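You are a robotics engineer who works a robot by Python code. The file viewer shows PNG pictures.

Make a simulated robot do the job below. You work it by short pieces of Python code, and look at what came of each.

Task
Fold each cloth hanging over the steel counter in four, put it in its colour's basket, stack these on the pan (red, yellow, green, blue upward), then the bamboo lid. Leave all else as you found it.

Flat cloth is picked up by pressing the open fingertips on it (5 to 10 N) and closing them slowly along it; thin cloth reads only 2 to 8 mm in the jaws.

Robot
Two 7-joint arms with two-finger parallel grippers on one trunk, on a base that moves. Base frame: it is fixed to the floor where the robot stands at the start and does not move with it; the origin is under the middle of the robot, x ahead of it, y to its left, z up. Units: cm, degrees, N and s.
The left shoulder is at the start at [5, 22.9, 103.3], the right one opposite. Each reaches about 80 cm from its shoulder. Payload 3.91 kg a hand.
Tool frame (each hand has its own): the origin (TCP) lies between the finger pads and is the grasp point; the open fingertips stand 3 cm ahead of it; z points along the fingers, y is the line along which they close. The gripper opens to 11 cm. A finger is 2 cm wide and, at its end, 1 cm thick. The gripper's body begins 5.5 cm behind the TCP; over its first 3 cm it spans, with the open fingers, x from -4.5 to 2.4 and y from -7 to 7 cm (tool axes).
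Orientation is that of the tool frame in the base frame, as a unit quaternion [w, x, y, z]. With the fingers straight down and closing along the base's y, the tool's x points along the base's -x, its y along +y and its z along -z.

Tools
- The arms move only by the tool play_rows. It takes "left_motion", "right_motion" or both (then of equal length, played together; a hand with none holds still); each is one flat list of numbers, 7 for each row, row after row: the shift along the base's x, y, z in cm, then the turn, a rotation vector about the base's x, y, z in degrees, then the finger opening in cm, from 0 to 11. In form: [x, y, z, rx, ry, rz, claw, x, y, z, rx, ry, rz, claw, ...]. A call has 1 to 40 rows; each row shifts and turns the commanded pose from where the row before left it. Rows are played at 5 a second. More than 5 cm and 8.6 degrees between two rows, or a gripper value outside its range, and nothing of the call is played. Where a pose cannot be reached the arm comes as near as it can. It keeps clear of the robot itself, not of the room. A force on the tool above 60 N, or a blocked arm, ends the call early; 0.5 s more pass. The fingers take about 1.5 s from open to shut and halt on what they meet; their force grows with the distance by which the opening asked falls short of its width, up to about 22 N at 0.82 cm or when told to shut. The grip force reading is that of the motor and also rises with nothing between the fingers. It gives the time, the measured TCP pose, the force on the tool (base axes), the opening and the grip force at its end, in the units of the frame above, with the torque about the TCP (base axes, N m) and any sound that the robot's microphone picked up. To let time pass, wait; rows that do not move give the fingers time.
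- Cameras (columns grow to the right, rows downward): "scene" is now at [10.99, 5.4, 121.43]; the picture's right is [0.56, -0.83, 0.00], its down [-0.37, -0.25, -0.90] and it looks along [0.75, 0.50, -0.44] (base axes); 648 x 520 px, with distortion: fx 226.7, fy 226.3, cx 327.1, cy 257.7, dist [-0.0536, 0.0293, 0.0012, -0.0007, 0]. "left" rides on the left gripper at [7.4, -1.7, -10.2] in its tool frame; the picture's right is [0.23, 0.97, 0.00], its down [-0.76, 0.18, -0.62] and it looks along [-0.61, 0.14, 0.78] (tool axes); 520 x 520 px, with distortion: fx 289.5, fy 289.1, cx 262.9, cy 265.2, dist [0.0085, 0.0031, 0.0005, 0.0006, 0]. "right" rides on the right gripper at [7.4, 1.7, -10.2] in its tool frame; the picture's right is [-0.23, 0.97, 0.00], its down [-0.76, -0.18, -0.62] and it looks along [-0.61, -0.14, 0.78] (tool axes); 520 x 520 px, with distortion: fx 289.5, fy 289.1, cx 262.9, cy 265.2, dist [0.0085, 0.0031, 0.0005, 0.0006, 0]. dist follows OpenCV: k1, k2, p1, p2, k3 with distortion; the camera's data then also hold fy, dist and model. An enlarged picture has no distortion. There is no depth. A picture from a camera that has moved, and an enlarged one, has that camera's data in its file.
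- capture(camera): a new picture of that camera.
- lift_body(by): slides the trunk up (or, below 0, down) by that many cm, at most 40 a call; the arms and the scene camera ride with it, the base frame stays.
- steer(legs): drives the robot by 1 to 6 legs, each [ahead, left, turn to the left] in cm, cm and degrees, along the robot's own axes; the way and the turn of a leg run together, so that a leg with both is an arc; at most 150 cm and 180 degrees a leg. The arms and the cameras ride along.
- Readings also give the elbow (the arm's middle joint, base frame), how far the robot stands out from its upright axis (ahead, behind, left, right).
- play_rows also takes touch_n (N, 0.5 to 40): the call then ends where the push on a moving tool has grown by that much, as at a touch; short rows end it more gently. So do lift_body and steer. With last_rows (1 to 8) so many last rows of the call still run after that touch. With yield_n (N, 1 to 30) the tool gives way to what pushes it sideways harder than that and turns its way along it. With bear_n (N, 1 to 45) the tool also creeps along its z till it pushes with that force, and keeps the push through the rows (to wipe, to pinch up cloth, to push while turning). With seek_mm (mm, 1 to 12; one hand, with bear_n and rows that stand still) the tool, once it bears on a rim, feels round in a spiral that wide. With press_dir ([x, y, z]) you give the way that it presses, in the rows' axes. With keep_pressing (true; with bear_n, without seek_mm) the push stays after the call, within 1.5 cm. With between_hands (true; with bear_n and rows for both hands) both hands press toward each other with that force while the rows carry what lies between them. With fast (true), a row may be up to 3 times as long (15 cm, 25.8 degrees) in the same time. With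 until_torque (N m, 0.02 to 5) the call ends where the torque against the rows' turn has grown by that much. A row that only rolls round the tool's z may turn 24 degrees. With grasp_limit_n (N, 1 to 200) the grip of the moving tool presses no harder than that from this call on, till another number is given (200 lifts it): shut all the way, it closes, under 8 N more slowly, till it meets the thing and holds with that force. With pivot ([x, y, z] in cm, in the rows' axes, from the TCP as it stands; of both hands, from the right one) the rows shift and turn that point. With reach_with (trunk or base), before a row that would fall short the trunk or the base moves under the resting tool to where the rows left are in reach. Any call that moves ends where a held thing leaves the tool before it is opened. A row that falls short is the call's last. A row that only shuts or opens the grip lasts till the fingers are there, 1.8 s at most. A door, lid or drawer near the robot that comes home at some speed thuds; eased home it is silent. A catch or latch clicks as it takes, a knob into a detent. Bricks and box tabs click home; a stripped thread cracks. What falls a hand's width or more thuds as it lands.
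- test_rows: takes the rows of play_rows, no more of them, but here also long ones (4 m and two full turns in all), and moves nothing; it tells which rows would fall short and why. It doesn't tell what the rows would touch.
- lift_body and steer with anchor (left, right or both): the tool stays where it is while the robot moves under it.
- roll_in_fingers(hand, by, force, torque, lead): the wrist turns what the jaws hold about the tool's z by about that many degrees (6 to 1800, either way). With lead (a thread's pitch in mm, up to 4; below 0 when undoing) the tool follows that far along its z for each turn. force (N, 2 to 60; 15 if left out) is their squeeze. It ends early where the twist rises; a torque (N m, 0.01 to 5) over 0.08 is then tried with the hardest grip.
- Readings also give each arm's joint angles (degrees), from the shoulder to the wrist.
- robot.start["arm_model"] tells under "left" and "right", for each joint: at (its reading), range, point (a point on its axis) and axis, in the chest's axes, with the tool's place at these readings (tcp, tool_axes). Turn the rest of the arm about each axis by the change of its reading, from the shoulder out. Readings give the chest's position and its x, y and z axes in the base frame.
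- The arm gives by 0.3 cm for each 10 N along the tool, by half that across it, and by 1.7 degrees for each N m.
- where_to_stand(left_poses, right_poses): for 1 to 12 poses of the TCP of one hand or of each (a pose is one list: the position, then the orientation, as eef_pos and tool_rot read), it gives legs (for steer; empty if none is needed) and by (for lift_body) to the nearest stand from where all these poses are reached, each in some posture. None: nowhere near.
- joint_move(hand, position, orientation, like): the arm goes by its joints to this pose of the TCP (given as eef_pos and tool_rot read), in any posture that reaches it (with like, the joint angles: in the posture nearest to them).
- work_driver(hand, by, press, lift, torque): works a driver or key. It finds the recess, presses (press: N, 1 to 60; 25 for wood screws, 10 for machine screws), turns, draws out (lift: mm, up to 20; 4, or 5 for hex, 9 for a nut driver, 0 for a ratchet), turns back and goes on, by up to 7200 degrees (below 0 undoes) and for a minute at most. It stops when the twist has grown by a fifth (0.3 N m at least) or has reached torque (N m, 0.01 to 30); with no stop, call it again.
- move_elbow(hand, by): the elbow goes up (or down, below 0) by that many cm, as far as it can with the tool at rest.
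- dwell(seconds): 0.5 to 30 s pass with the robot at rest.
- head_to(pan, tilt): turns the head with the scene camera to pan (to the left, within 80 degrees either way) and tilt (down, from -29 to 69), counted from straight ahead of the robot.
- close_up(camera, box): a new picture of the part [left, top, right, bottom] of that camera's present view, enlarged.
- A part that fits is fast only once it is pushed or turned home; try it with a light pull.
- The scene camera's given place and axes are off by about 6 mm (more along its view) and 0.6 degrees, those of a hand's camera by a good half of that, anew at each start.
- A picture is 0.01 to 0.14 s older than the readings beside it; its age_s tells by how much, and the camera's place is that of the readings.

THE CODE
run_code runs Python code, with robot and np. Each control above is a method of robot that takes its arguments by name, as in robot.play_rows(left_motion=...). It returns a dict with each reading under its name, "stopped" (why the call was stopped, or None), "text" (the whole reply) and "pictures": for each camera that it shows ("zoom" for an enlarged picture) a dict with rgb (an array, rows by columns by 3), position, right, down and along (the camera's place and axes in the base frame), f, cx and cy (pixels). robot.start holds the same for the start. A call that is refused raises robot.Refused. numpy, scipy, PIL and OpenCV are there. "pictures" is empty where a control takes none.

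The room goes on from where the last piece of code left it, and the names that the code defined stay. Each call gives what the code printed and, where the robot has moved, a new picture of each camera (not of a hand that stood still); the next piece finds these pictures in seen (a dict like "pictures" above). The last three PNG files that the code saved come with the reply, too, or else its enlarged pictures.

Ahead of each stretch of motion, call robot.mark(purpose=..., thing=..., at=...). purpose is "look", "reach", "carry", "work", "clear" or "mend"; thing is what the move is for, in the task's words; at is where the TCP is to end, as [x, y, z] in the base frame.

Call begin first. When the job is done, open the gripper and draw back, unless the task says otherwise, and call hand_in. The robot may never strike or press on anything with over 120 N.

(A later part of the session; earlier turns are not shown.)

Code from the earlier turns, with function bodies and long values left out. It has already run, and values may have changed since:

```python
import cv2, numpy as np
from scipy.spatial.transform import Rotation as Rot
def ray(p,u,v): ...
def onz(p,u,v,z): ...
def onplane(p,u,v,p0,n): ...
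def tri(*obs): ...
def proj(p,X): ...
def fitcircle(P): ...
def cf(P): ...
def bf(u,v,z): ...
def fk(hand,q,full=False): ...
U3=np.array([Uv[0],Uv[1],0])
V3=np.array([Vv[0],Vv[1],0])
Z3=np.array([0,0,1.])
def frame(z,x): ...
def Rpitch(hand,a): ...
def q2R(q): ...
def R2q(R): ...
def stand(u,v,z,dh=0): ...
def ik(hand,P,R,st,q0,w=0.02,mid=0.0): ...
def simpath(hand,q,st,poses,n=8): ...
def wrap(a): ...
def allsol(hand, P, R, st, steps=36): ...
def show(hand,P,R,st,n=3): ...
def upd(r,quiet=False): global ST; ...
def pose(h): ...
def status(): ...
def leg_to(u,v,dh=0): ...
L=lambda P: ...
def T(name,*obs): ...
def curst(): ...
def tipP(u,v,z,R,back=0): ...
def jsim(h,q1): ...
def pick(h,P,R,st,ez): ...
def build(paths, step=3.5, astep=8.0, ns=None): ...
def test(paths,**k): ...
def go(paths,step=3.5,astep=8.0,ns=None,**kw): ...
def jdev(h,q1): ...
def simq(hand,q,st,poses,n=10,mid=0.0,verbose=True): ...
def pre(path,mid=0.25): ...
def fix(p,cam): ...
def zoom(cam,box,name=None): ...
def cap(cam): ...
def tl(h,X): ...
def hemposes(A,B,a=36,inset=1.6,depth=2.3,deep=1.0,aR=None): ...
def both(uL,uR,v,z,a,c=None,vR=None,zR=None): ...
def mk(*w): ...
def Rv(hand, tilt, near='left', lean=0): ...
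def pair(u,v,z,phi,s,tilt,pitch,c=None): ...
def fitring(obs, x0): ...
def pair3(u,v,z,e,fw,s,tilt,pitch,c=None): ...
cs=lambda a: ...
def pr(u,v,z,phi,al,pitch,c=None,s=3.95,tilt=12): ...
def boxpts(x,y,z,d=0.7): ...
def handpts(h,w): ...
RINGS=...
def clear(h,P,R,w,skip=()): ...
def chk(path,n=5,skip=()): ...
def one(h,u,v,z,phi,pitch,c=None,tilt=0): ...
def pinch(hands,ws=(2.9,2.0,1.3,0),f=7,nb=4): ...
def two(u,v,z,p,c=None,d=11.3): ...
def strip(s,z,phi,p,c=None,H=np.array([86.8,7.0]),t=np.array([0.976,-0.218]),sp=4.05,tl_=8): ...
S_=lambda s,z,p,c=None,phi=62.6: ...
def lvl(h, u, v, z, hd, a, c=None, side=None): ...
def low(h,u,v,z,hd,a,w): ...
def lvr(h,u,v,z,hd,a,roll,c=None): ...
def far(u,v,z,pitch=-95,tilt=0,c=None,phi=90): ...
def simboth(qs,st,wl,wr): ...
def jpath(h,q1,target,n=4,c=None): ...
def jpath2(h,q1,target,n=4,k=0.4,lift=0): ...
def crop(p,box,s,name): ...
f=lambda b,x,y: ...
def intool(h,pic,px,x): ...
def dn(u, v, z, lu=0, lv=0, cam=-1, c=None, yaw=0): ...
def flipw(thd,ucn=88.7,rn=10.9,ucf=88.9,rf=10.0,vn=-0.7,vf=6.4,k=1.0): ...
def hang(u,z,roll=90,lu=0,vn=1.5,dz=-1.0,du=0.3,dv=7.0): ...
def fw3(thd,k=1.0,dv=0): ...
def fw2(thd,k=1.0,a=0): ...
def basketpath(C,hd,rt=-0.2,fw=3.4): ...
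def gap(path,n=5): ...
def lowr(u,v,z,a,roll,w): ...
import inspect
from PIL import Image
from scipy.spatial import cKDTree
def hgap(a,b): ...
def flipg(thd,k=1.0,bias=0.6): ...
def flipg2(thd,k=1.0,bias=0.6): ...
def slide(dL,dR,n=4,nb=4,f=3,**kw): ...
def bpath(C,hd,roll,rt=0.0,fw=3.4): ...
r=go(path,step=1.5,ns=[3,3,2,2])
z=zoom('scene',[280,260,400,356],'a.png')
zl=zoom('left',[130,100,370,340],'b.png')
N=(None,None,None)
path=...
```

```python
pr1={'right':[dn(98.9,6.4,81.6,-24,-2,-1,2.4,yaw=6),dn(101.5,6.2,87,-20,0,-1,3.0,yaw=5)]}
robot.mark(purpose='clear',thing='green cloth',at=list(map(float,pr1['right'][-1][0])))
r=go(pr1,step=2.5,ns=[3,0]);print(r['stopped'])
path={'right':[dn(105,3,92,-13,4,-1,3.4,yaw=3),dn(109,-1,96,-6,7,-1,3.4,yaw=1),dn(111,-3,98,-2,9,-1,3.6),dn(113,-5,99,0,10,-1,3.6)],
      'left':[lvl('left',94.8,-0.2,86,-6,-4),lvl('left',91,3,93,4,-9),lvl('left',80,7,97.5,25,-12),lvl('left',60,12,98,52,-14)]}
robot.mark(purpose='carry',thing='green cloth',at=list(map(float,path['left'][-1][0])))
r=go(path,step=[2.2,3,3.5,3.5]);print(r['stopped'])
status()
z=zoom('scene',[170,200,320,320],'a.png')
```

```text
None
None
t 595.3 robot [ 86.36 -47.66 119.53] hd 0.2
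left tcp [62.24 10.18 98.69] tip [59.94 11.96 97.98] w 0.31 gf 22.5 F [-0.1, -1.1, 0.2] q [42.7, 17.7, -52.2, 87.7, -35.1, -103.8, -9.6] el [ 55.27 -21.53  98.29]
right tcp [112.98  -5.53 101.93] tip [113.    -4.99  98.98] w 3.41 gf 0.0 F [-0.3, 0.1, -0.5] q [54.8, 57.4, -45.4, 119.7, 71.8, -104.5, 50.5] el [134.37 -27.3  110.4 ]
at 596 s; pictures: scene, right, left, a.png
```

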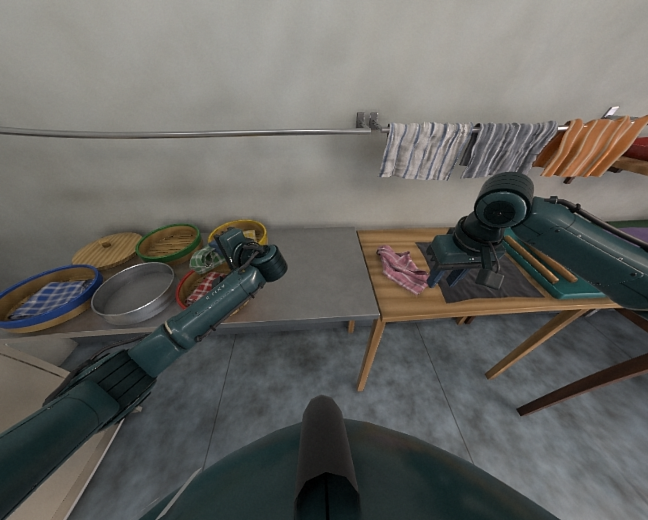

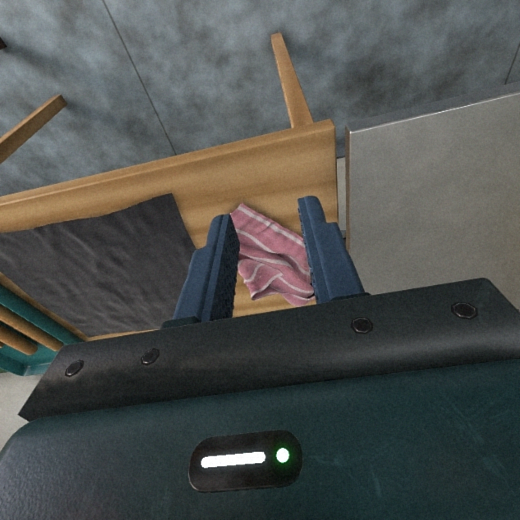

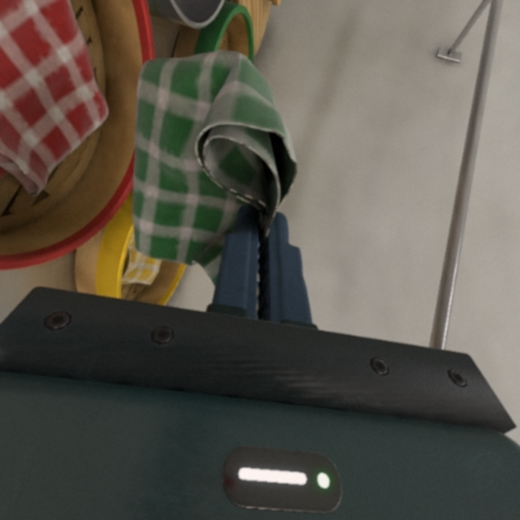

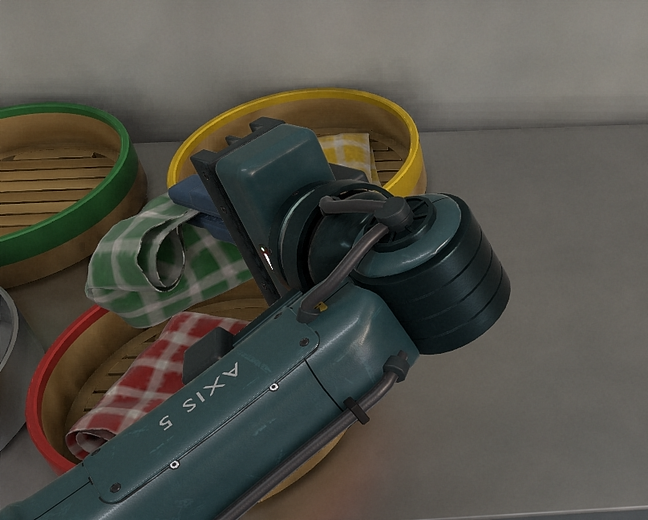

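```python
pl=seen['left']
P,R=pose('left');tip=cf(P+3*R[:,2]);f=np.radians(52);F=np.array([-np.sin(f),np.cos(f),0]);Rr=np.array([np.cos(f),np.sin(f),0])
def rel(Q): d=np.array(Q)-tip;return np.round([d@F,d@Rr,d[2]],1)
for nm,a,b in(('botL',(138,327),(146,62)),('bulge',(86,292),(236,52)),('loopbot',(165,292),(200,145))):
    Q=T(nm,(z,*a),(pl,*b));
    if Q is not None: print(rel(Q if Q[2]<0 else cf(Q)) )
for fw in(0,1,2,3):
    Q=cf(onplane(pl,136,253,P+3*R[:,2]+fw*(F[0]*U3+F[1]*V3),F[0]*U3+F[1]*V3));print(fw,rel(Q))
```

```text
botL [54.27 10.04 89.35] [0.2, 0.2]
[  4.1 -22.8  -8.6]
bulge [53.5   8.56 94.15] [0.28, 0.28]
[  2.4 -23.   -3.8]
loopbot [59.45  7.07 95.2 ] [0.53, 0.53]
[  3.1 -16.9  -2.8]
0 [-0.   5.2 -7.5]
1 [ 1.   6.1 -8.1]
2 [ 2.   7.1 -8.8]
3 [ 3.   8.  -9.5]
at 596 s; pictures: none, as the robot has not moved
```

```python
robot.mark(purpose='carry',thing='green cloth',at=list(map(float,lvl('left',30.9,33.2,82.7,74,-56)[0])))
r=upd(robot.steer(legs=[leg_to(72,-29)]));print(r['stopped'])
status()
z=zoom('scene',[110,190,330,366],'a.png')
```

```text
None
t 598.3 robot [ 71.65 -28.8  119.55] hd -0.0
left tcp [47.82 28.97 98.68] tip [45.51 30.76 97.97] w 0.31 gf 21.7 F [-0.4, -1.4, 0.2] q [42.7, 17.6, -52.3, 87.7, -35.2, -103.7, -9.6] el [40.87 -2.74 98.28]
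right tcp [ 98.54  13.26 101.91] tip [98.54 13.79 98.96] w 3.41 gf 0.0 F [0.0, -0.1, -0.4] q [54.7, 57.5, -45.3, 119.6, 72.0, -104.4, 50.4] el [119.86  -8.56 110.41]
at 599 s; pictures: scene, right, left, a.png
```

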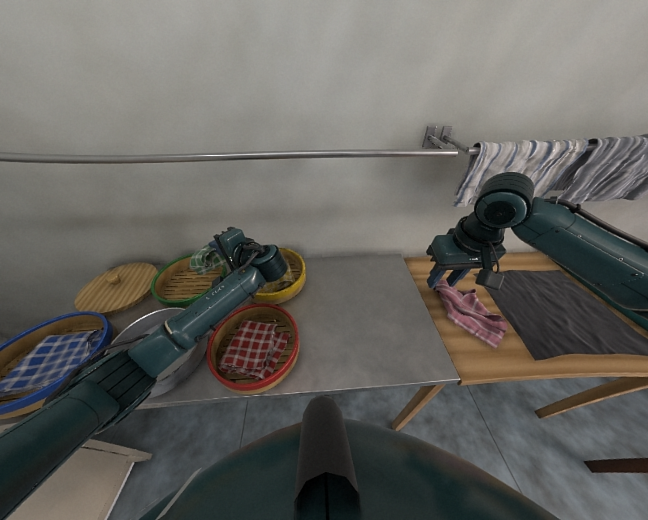

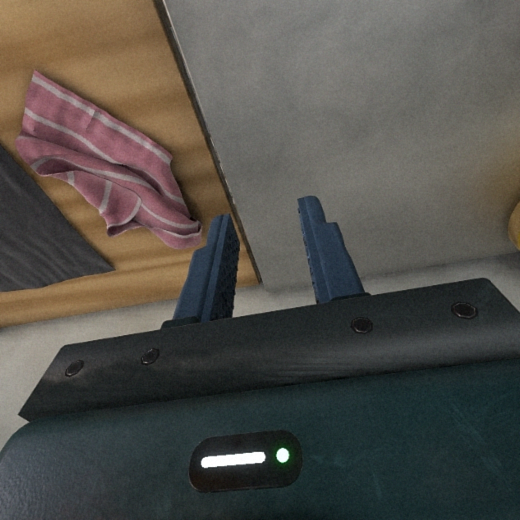

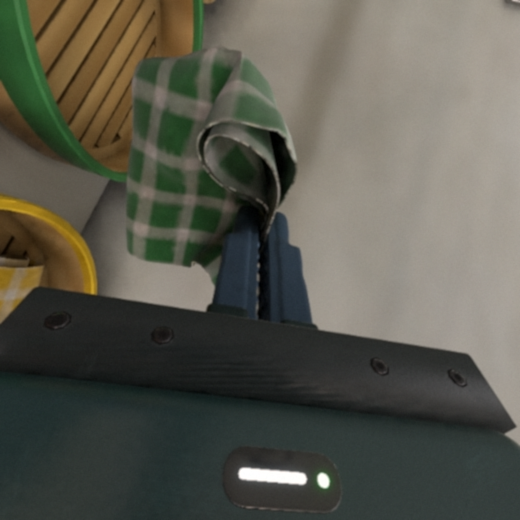

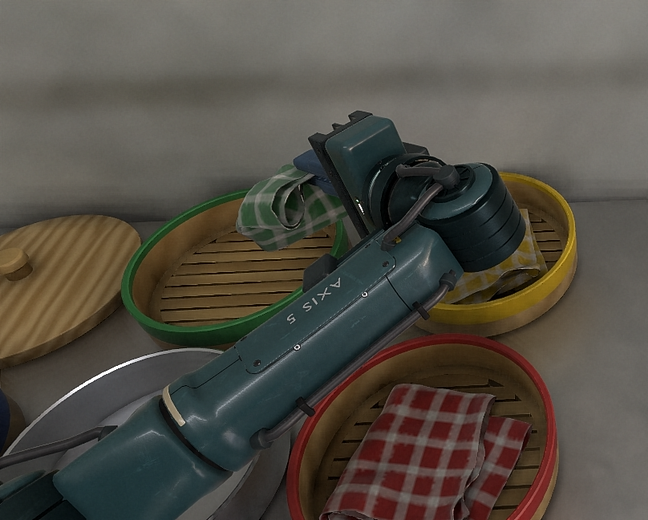

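```python
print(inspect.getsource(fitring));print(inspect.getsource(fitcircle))
def drawring(pic,C,r,zz,im,col=(255,0,255)):
    import cv2
    for a in np.linspace(0,2*np.pi,90,endpoint=False):
        x,y=proj(pic,bf(C[0]+r*np.cos(a),C[1]+r*np.sin(a),zz))[:2]
        if np.isfinite(x) and abs(x)<5000 and abs(y)<5000: cv2.circle(im,(int(round(x)),int(round(y))),1,col,-1)
    return im
im=np.ascontiguousarray(z['rgb']).copy()
for k in('green','yellow','red'): drawring(z,RINGS[k],10.4,85.5,im)
drawring(z,RINGS['pan'],9.9,85.8,im)
Image.fromarray(im).resize((1296,1040)).save('a.png')
im=np.ascontiguousarray(seen['left']['rgb']).copy()
for k in('green','yellow'): drawring(seen['left'],RINGS[k],10.4,85.5,im)
Image.fromarray(im).save('b.png')
```

```text
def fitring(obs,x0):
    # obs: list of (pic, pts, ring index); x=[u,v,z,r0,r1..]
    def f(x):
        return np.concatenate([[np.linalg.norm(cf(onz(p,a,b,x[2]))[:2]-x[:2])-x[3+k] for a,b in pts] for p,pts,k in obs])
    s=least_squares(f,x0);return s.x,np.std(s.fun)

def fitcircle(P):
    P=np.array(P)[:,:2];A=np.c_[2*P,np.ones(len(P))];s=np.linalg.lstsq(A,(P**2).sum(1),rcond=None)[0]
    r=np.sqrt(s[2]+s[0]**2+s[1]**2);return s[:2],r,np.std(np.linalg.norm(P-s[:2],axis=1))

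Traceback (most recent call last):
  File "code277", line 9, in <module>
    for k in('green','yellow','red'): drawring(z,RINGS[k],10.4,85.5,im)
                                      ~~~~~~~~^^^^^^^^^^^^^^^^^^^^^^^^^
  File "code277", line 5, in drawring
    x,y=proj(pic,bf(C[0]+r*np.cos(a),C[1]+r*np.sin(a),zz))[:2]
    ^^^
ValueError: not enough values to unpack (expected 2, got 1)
at 599 s; pictures: none, as the robot has not moved
```

```python
def drawring(pic,C,r,zz,im,col=(255,0,255),k=1):
    import cv2
    for a in np.linspace(0,2*np.pi,90,endpoint=False):
        x,y=np.ravel(proj(pic,bf(C[0]+r*np.cos(a),C[1]+r*np.sin(a),zz)))[:2]
        if np.isfinite(x) and abs(x)<2000 and abs(y)<2000: cv2.circle(im,(int(round((x+.5)*k-.5)),int(round((y+.5)*k-.5))),1,col,-1)
    return im
def big(pic,k=2): return np.array(Image.fromarray(pic['rgb']).resize((pic['rgb'].shape[1]*k,pic['rgb'].shape[0]*k),Image.BICUBIC))
im=big(z)
for k in('green','yellow','red'): drawring(z,RINGS[k],10.4,85.5,im,k=2)
drawring(z,RINGS['pan'],9.9,85.8,im,k=2)
Image.fromarray(im).save('a.png')
im=big(seen['left'])
for k in('green','yellow'): drawring(seen['left'],RINGS[k],10.4,85.5,im,k=2)
Image.fromarray(im).save('b.png')
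```

```text
at 599 s; pictures: a.png, b.png
```

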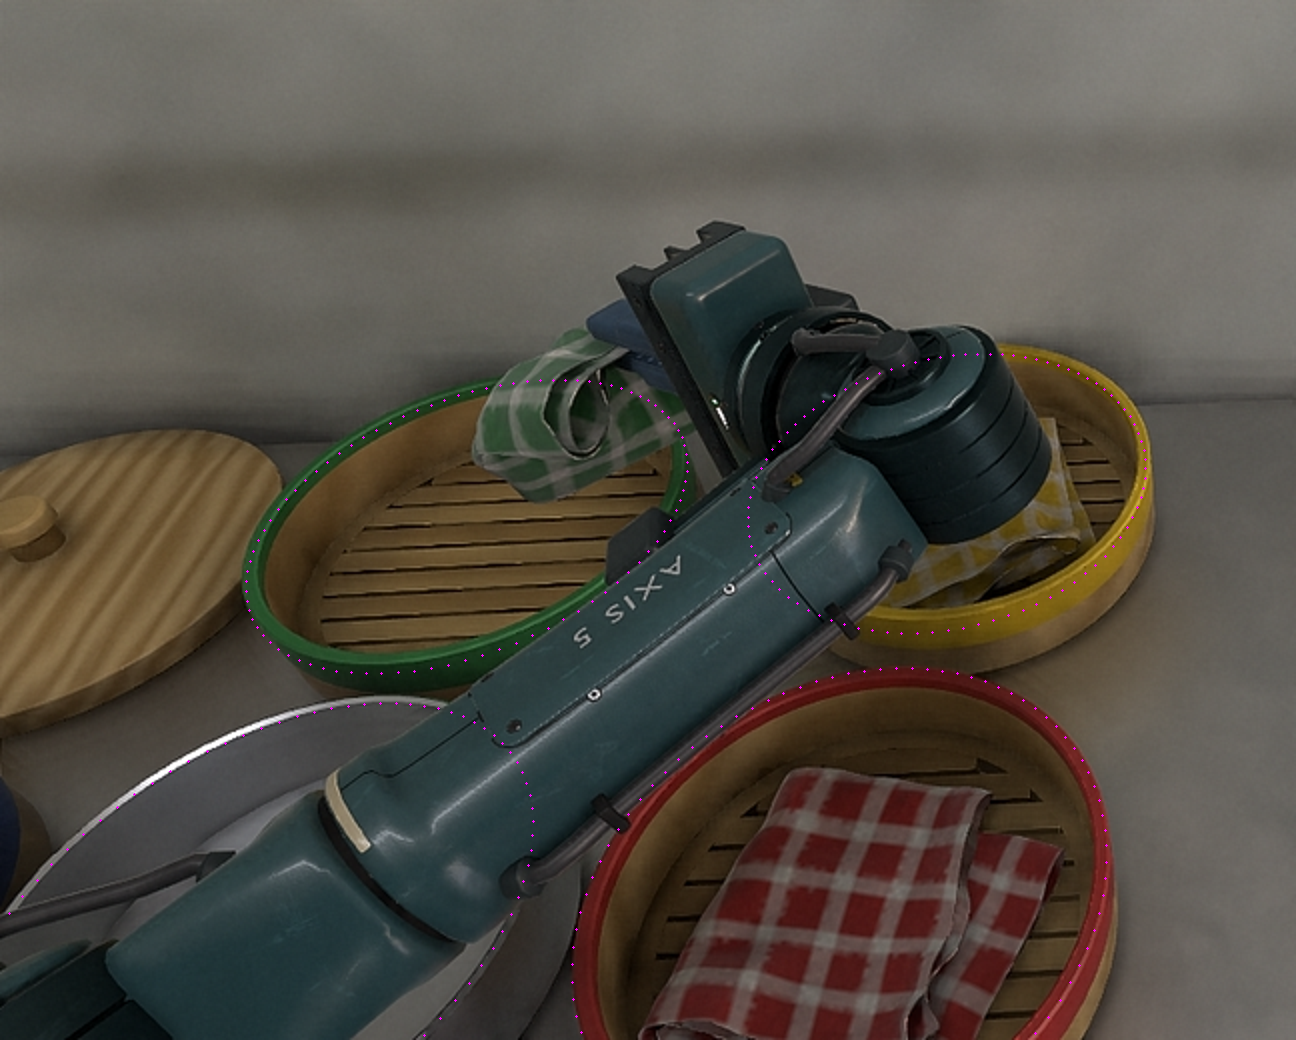

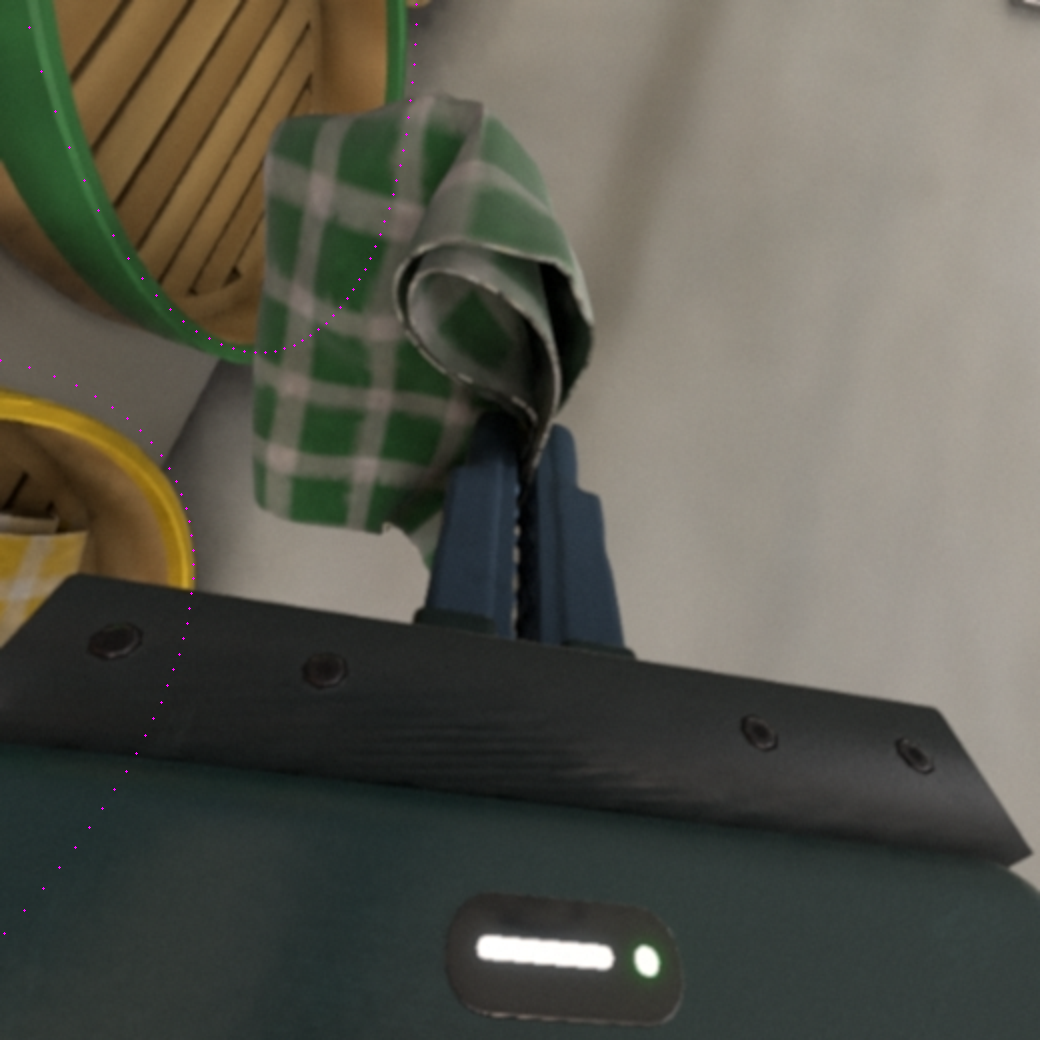

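```python
RINGS['green']=[33.7,33.0,85.6];RINGS['yellow']=[58.3,34.0,85.6]
def bp2(C,hd,pts,rt=0.2):
    f=np.radians(hd);F=np.array([-np.sin(f),np.cos(f)]);Rr=np.array([np.cos(f),np.sin(f)]);C=np.array(C[:2])
    return [lvl('left',*(C+s*F+rt*Rr),z,hd,a) for s,z,a in pts]
bp=bp2(RINGS['green'],74,((8.5,96.3,-14),(11.0,95,-14),(11.0,92.6,-16),(7.0,89.7,-27),(2.8,86.8,-42),(-0.4,84.5,-51),(-2.6,82.8,-57)))
path={'left':bp}
test(path);pre(path);chk(path)
```

```text
15 rows: every row is in reach
  left [ 52.  20. -40.  52. -34. -90.  -1.] 0.0 elbow [ 39.36   0.37 102.71] min z 98.5
  left [ 54.  20. -40.  45. -34. -84.   1.] 0.0 elbow [ 39.44   0.72 103.17] min z 102.7
  left [ 53.  18. -39.  41. -34. -82.   3.] 0.0 elbow [ 40.19   0.82 102.93] min z 102.9
  left [ 50.  17. -34.  48. -28. -86.  -1.] 0.0 elbow [ 40.91   0.13 101.61] min z 101.6
  left [ 48.  15. -27.  53. -18. -90.  -7.] 0.0 elbow [ 41.81  -0.18 100.84] min z 100.8
  left [ 47.  13. -23.  54. -13. -91.  -8.] 0.0 elbow [ 42.74  -0.4  100.26] min z 100.3
  left [ 47.  11. -21.  54. -10. -92.  -8.] 0.0 elbow [43.37 -0.54 99.9 ] min z 99.9
left [((9.7, 'green'), (6.4, 'green')), ((8.3, 'green'), (7.1, 'green')), ((5.9, 'green'), (5.6, 'green')), ((4.3, 'green'), (3.8, 'green')), ((4.7, 'green'), (1.8, 'green')), ((3.8, 'top'), (1.1, 'green')), ((2.2, 'top'), (1.0, 'yellow'))]
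at 599 s; pictures: scene
```

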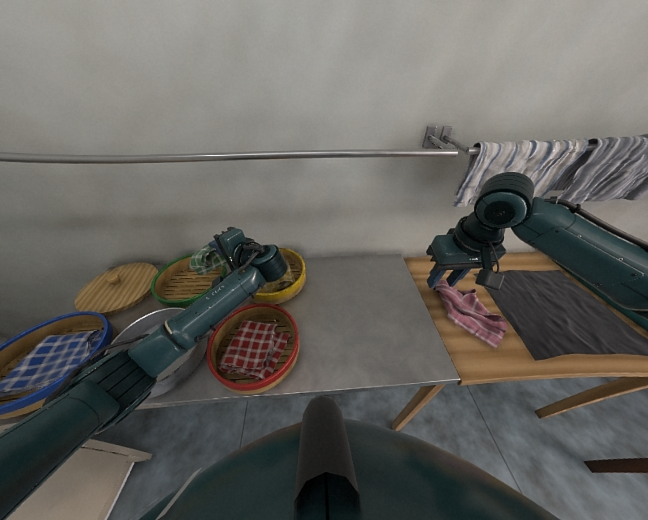

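```python
bp=bp2(RINGS['green'],74,((8.0,96.5,-14),(11.0,95,-14),(11.0,92.6,-17),(7.0,89.7,-29),(2.8,86.9,-44),(-0.4,84.6,-54),(-2.6,82.8,-60)))
chk({'left':bp})
robot.mark(purpose='carry',thing='green cloth',at=list(map(float,bp[-1][0])))
r=go({'left':bp[:5]},step=[3.5,2,1.5,1.8,1.8]);print(r['stopped'])
status()
z=zoom('scene',[120,215,250,319],'a.png')
```

```text
left [((10.0, 'green'), (6.5, 'green')), ((8.3, 'green'), (7.1, 'green')), ((5.9, 'green'), (5.8, 'green')), ((4.3, 'green'), (4.2, 'green')), ((4.7, 'green'), (2.2, 'green')), ((3.9, 'top'), (1.7, 'green')), ((2.2, 'top'), (1.4, 'yellow'))]
None
t 602.9 robot [ 71.62 -28.78 119.5 ] hd -0.0
left tcp [33.18 33.43 89.01] tip [31.1  34.02 86.92] w 0.31 gf 22.0 F [0.3, -0.8, 0.6] q [49.9, 16.4, -30.3, 52.8, -12.8, -90.7, -6.1] el [ 40.86   0.13 101.5 ]
right tcp [ 98.52  13.28 101.91] tip [98.53 13.81 98.96] w 3.41 gf 0.2 F [-0.4, -0.1, -0.6] q [54.8, 57.5, -45.2, 119.6, 72.0, -104.4, 50.4] el [119.89  -8.58 110.29]
at 603 s; pictures: scene, left, a.png
```

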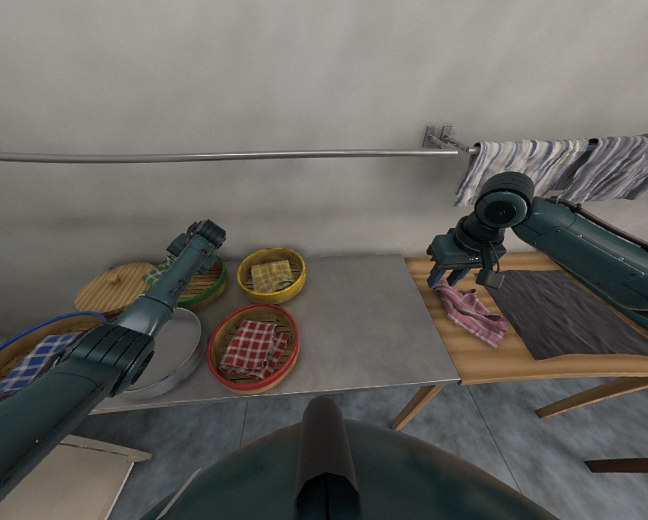

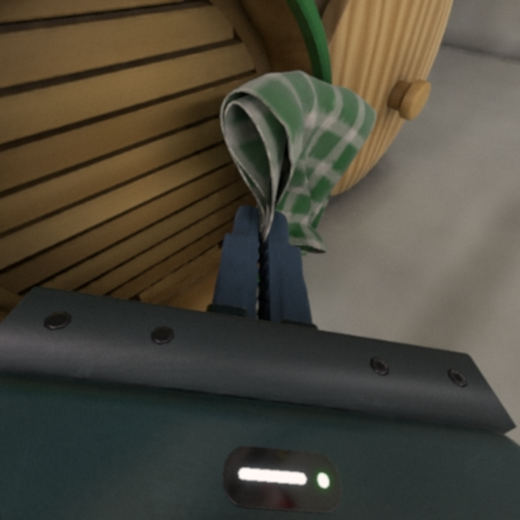

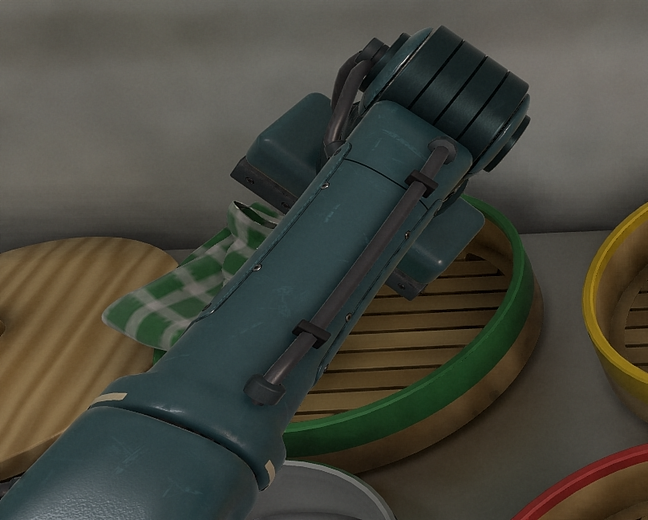

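```python
bq=bp2(RINGS['green'],74,((-0.5,84.7,-54),(-3.2,83.0,-61)))
chk({'left':bq})
r=go({'left':bq},step=1.5);print(r['stopped'])
status()
z=zoom('scene',[120,215,250,319],'a.png')
```

```text
left [((4.0, 'top'), (1.8, 'green')), ((2.4, 'top'), (1.5, 'yellow'))]
None
t 604.3 robot [ 71.62 -28.78 119.5 ] hd -0.0
left tcp [38.15 31.84 85.69] tip [36.75 32.25 83.07] w 0.31 gf 22.0 F [0.2, -0.3, 1.1] q [47.4, 13.2, -23.3, 55.1, -3.1, -93.6, -7.9] el [ 42.38  -0.38 100.29]
right tcp [ 98.52  13.27 101.91] tip [98.52 13.8  98.96] w 3.41 gf 0.1 F [-0.4, 0.0, -0.3] q [54.8, 57.5, -45.2, 119.6, 72.0, -104.4, 50.4] el [119.89  -8.58 110.29]
at 604 s; pictures: scene, left, a.png
```

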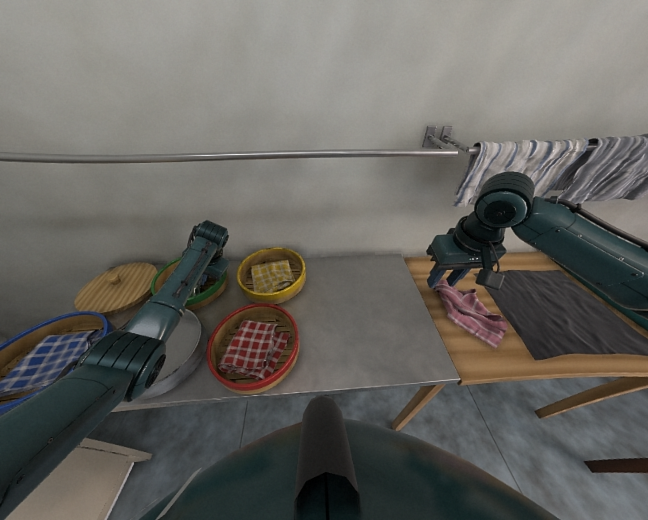

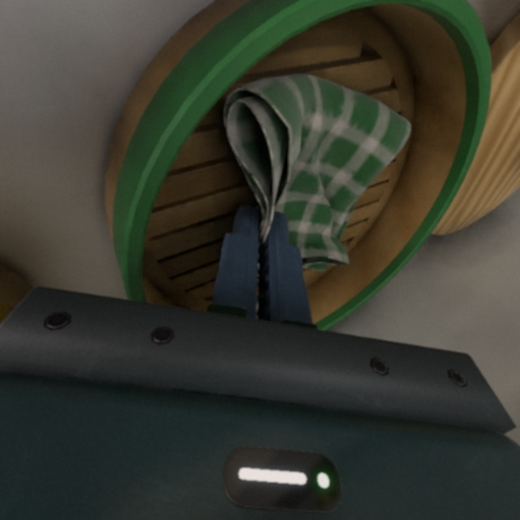

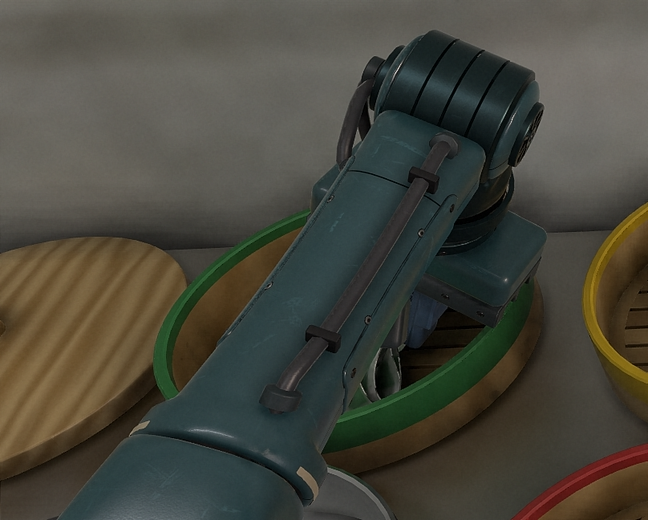

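```python
o=bp2(RINGS['green'],74,((-3.3,83.1,-61),(-5.0,85.2,-61),(-6.6,90,-66)))
o=[(o[0][0],o[0][1],1.9),(o[1][0],o[1][1],2.0),(o[2][0],o[2][1],2.4),dn(45,20,97,-10,6,-1,3.0,yaw=-10),dn(48.5,10,100,0,10,-1,3.4)]
path={'left':o}
test(path);pre(path);chk(path)
robot.mark(purpose='clear',thing='green cloth',at=list(map(float,o[-1][0])))
r=go(path,step=[1,1.3,2.5,3.5,3.5],ns=[3,0,0,0,0]);print(r['stopped'])
status()
z=zoom('scene',[120,215,250,319],'a.png')
```

```text
13 rows: every row is in reach
  left [ 48.  13. -24.  55.  -3. -94.  -8.] 0.0 elbow [ 42.38  -0.28 100.46] min z 100.3
  left [ 48.  13. -25.  59.  -2. -99.  -7.] 0.0 elbow [ 42.57  -0.26 100.42] min z 100.4
  left [  51.   13.  -22.   64.    2. -107.  -10.] 0.0 elbow [ 42.36   0.72 101.78] min z 100.5
  left [  60.   42.  -50.  101.   58. -114.   33.] 0.02 elbow [ 29.11  -2.59 108.41] min z 100.6
  left [  57.   55.  -48.  128.   75. -108.   62.] 0.0 elbow [ 24.11  -7.32 110.41] min z 108.5
left [((1.8, 'green'), (1.5, 'yellow')), ((1.3, 'green'), (1.9, 'yellow')), ((1.6, 'green'), (4.7, 'yellow')), ((5.0, 'green'), (11.1, 'yellow')), ((11.5, 'red'), (19.5, 'red'))]
None
t 608.5 robot [ 71.62 -28.78 119.59] hd -0.0
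left tcp [ 48.56   9.45 102.9 ] tip [48.55  9.98 99.95] w 3.25 gf 0.1 F [0.3, -0.7, 0.2] q [62.4, 57.3, -53.9, 128.3, 76.4, -104.3, 62.8] el [ 23.49  -7.36 112.21]
right tcp [ 98.51  13.25 101.92] tip [98.52 13.78 98.97] w 3.41 gf 0.0 F [-0.4, -0.5, -0.4] q [54.7, 57.5, -45.3, 119.6, 71.9, -104.3, 50.4] el [119.89  -8.56 110.38]
at 608 s; pictures: scene, left, a.png
```

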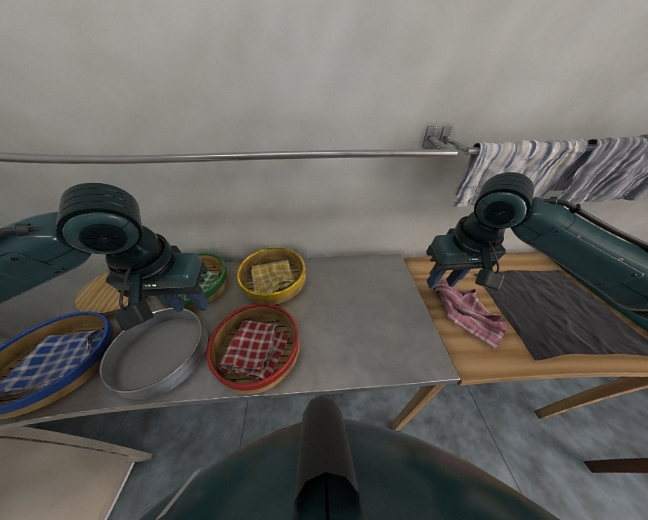

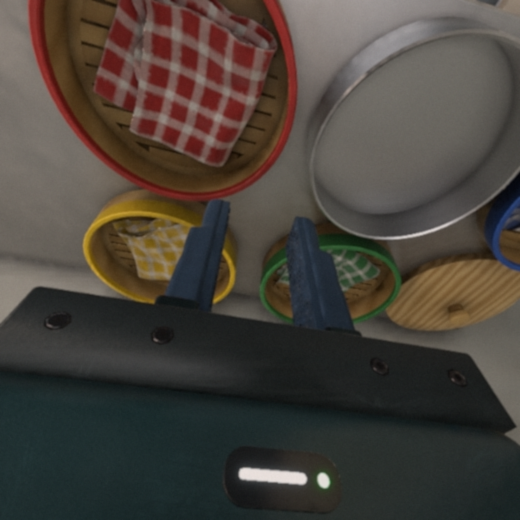

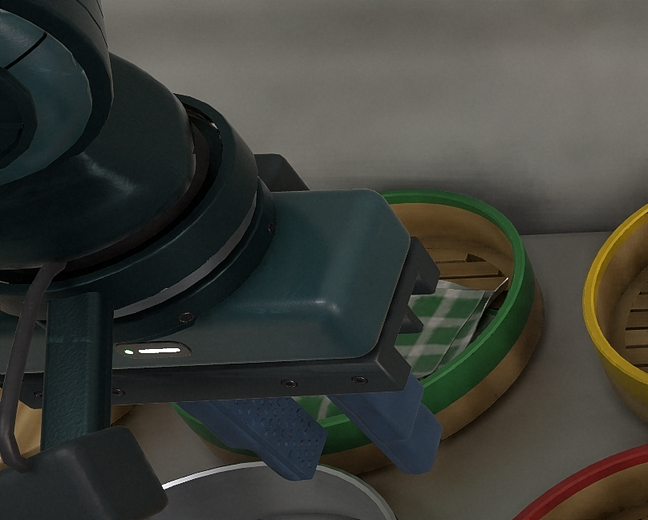

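```python
za=zoom('scene',[195,295,315,395],'a.png')
zb=zoom('left',[20,0,310,290]);zc=zoom('left',[250,200,420,370])
Image.fromarray(np.hstack([zb['rgb'],zc['rgb']])).save('b.png')
zd=zoom('scene',[228,240,316,310],'c.png')
```

```text
at 608 s; pictures: a.png, b.png, c.png
```

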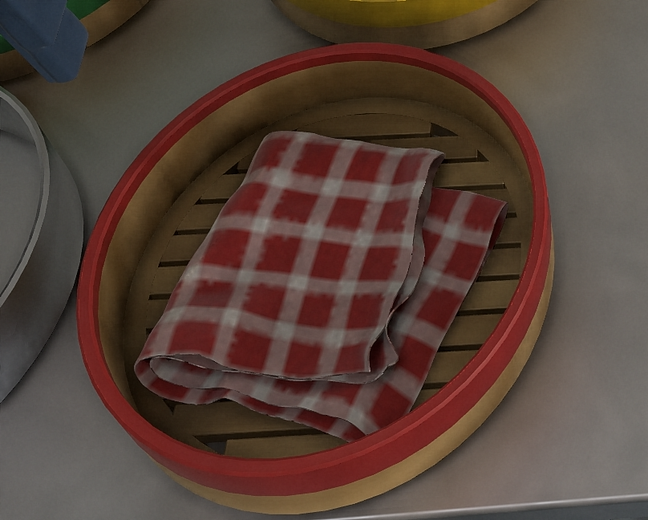

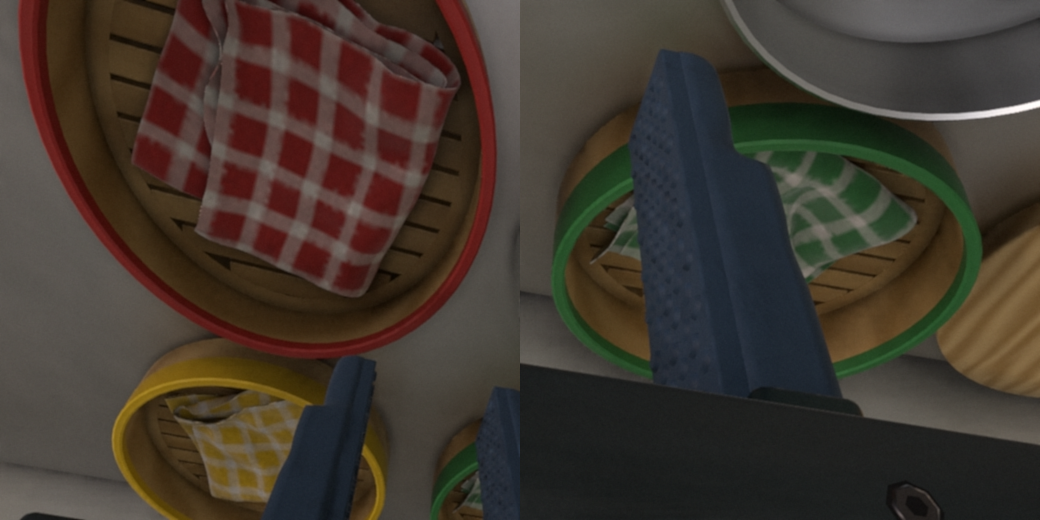

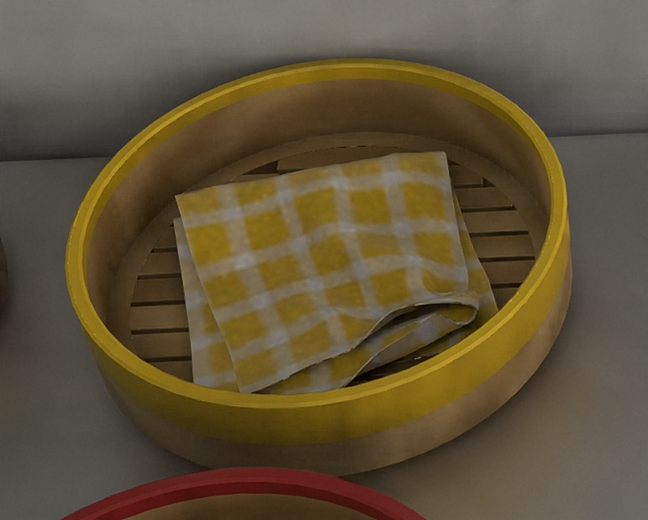

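```python
A=T('topFR',(za,444,153),(zb,196,232));B=T('lowFR',(za,506,202),(zb,133,163));Cc=T('foldF',(za,272,132),(zb,358,296));D=T('foldN',(za,136,366),(zb,459,85))
E=T('topNR',(za,370,372),(zb,233,0))
print(np.linalg.norm((A-B)[:2]))
for nm,(x,y,zz) in dict(secNR=(396,360,82.2),lowN=(352,441,81.5),lowR=(412,408,81.5),lowN2=(215,398,81.5)).items(): print(nm,cf(onz(za,x,y,zz)))
ze=zoom('scene',[235,310,300,385],'a.png')
zf=zoom('left',[70,0,190,140],'b.png')
```

```text
topFR [61.35 15.89 82.12] [0.15, 0.15]
lowFR [64.58 13.39 81.25] [0.15, 0.15]
foldF [52.03 17.89 81.76] [0.25, 0.25]
foldN [48.79  5.8  82.76] [0.05, 0.05]
topNR [58.92  5.39 81.48] [0.03, 0.03]
4.092954519581695
secNR [60.21  5.56 82.2 ]
lowN [58.57  2.52 81.5 ]
lowR [61.02  3.71 81.5 ]
lowN2 [52.19  4.74 81.5 ]
at 608 s; pictures: a.png, b.png
```

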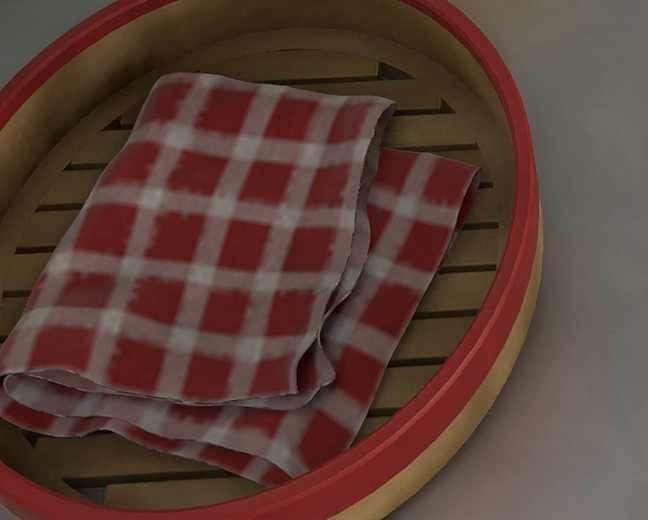

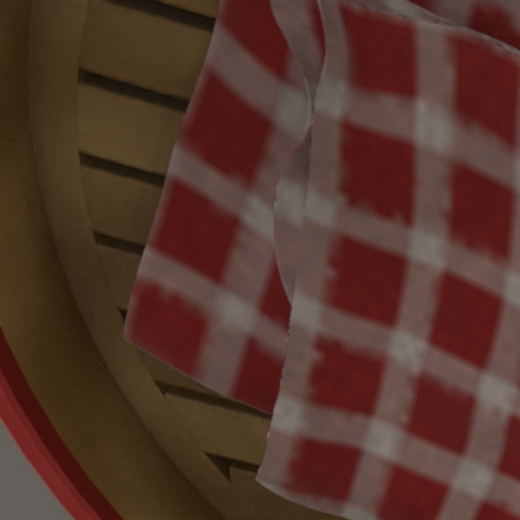

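```python
import cv2
from scipy.optimize import least_squares
def cmask(pic,col):
    a=cv2.GaussianBlur(pic['rgb'].astype(np.float32),(0,0),0.8)+1;R_,G_,B_=a[...,0],a[...,1],a[...,2]
    if col=='red': m=(R_/G_>1.9)&(R_>45)
    if col=='green': m=(G_/R_>1.3)&(G_/B_>1.3)&(G_>22)
    if col=='yellow': m=(B_/G_<0.33)&(G_/R_>0.68)&(R_>45)
    if col=='blue': m=(B_/R_>2.0)&(B_/G_>1.45)&(B_>35)
    return m.astype(np.uint8)
def circ(C,r,dz,tilt=(0,0),n=360):
    a=np.linspace(0,2*np.pi,n+1);Rm=Rot.from_rotvec(np.radians([tilt[0],tilt[1],0])).as_matrix()
    Q=np.c_[r*np.cos(a),r*np.sin(a),np.full(n+1,dz)]@Rm.T+np.array(C[:3])
    return bf(0,0,0)+Q[:,:1]*U3+Q[:,1:2]*V3+Q[:,2:]*Z3
def segd(pts,poly):
    t=cKDTree(poly[:-1]);d,i=t.query(pts);best=d.copy()
    for a,b in((poly[i],poly[i+1]),(poly[i],poly[(i-1)%(len(poly)-1)])):
        e=b-a;s=np.clip(((pts-a)*e).sum(1)/((e*e).sum(1)+1e-9),0,1);best=np.minimum(best,np.linalg.norm(a+s[:,None]*e-pts,axis=1))
    return best
def bandpts(pic,col,C,sh,tol=0.7,tilt=(0,0)):
    m=cmask(pic,col);cs,_=cv2.findContours(cv2.resize(m,None,fx=2,fy=2,interpolation=cv2.INTER_NEAREST),cv2.RETR_LIST,cv2.CHAIN_APPROX_NONE)
    pts=(np.vstack([c[:,0] for c in cs if len(c)>120]).astype(float)+.5)/2-.5;H,W=m.shape
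    pts=pts[(pts[:,0]>2)&(pts[:,1]>2)&(pts[:,0]<W-3)&(pts[:,1]<H-3)][::5]
    sc=pic['f']/np.linalg.norm(bf(*C[:3])-np.array(pic['position']))
    return pts[bandd(pic,pts,C,sh,tilt)<tol*sc],sc
def bandd(pic,pts,C,sh,tilt=(0,0)):
    ro,ri,ho,hi=sh;cam=np.array(pic['position']);o=[]
    for r,dz,side in((ro,0,-1),(ro,-ho,1),(ri,0,1),(ri,-hi,-1)):
        X=circ(C,r,dz,tilt);c=X[:-1].mean(0);vis=((X-c)*(cam-X))[:,:2].sum(1)*side>-8
        P=proj(pic,X);P[~vis]=P[~vis]*0+1e5;o.append(segd(pts,P))
    return np.min(o,0)
def drawband(pic,C,sh,tilt=(0,0),im=None,k=2):
    im=big(pic,k) if im is None else im
    for r,dz,col in((sh[0],0,(255,0,255)),(sh[0],-sh[2],(0,255,255)),(sh[1],0,(255,255,255))):
        for x,y in proj(pic,circ(C,r,dz,tilt,120)):
            if abs(x)<3000 and abs(y)<3000: cv2.circle(im,(int(round((x+.5)*k-.5)),int(round((y+.5)*k-.5))),1,col,-1)
    return im
def fitband(pics,col,C,sh,free='uvz',tilt=(0,0),tols=(0.9,0.45,0.25)):
    x=np.array([*C[:3],*tilt,*sh],float);idx=[i for i,k in enumerate('uvzabRrHh') if k in free]
    for tol in tols:
        D=[(p,*bandpts(p,col,x[:3],x[5:],tol,x[3:5])) for p in pics]
        def f(y):
            w=x.copy();w[idx]=y;return np.concatenate([bandd(p,pts,w[:3],w[5:],w[3:5])/sc for p,pts,sc in D])
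        s=least_squares(f,x[idx],loss='cauchy',f_scale=tol/4,diff_step=None,x_scale=0.1);x[idx]=s.x
    print(col,'C',x[:3].round(2),'tilt',x[3:5].round(1),'shape',x[5:].round(2),'med',np.median(s.fun).round(3),[len(d[1]) for d in D])
    return x
xr=fitband([za,zb],'red',[56.6,10.4,85.6],[10.4,9.7,2.0,0.8],'uvzRrHh')
Image.fromarray(drawband(za,xr[:3],xr[5:])).save('a.png');Image.fromarray(drawband(zb,xr[:3],xr[5:])).save('b.png')
xy=fitband([zd],'yellow',[58.3,34,xr[2]],[10.0,9.4,2.0,0.8],'uvRrHh')
Image.fromarray(drawband(zd,xy[:3],xy[5:])).save('c.png')
```

```text
red C [56.79 10.23 85.85] tilt [0. 0.] shape [10.37  9.73  2.2   0.61] med 0.027 [1174, 553]
yellow C [58.29 33.62 85.85] tilt [0. 0.] shape [10.32  9.76 14.91  0.6 ] med 0.025 [1040]
at 608 s; pictures: a.png, b.png, c.png
```

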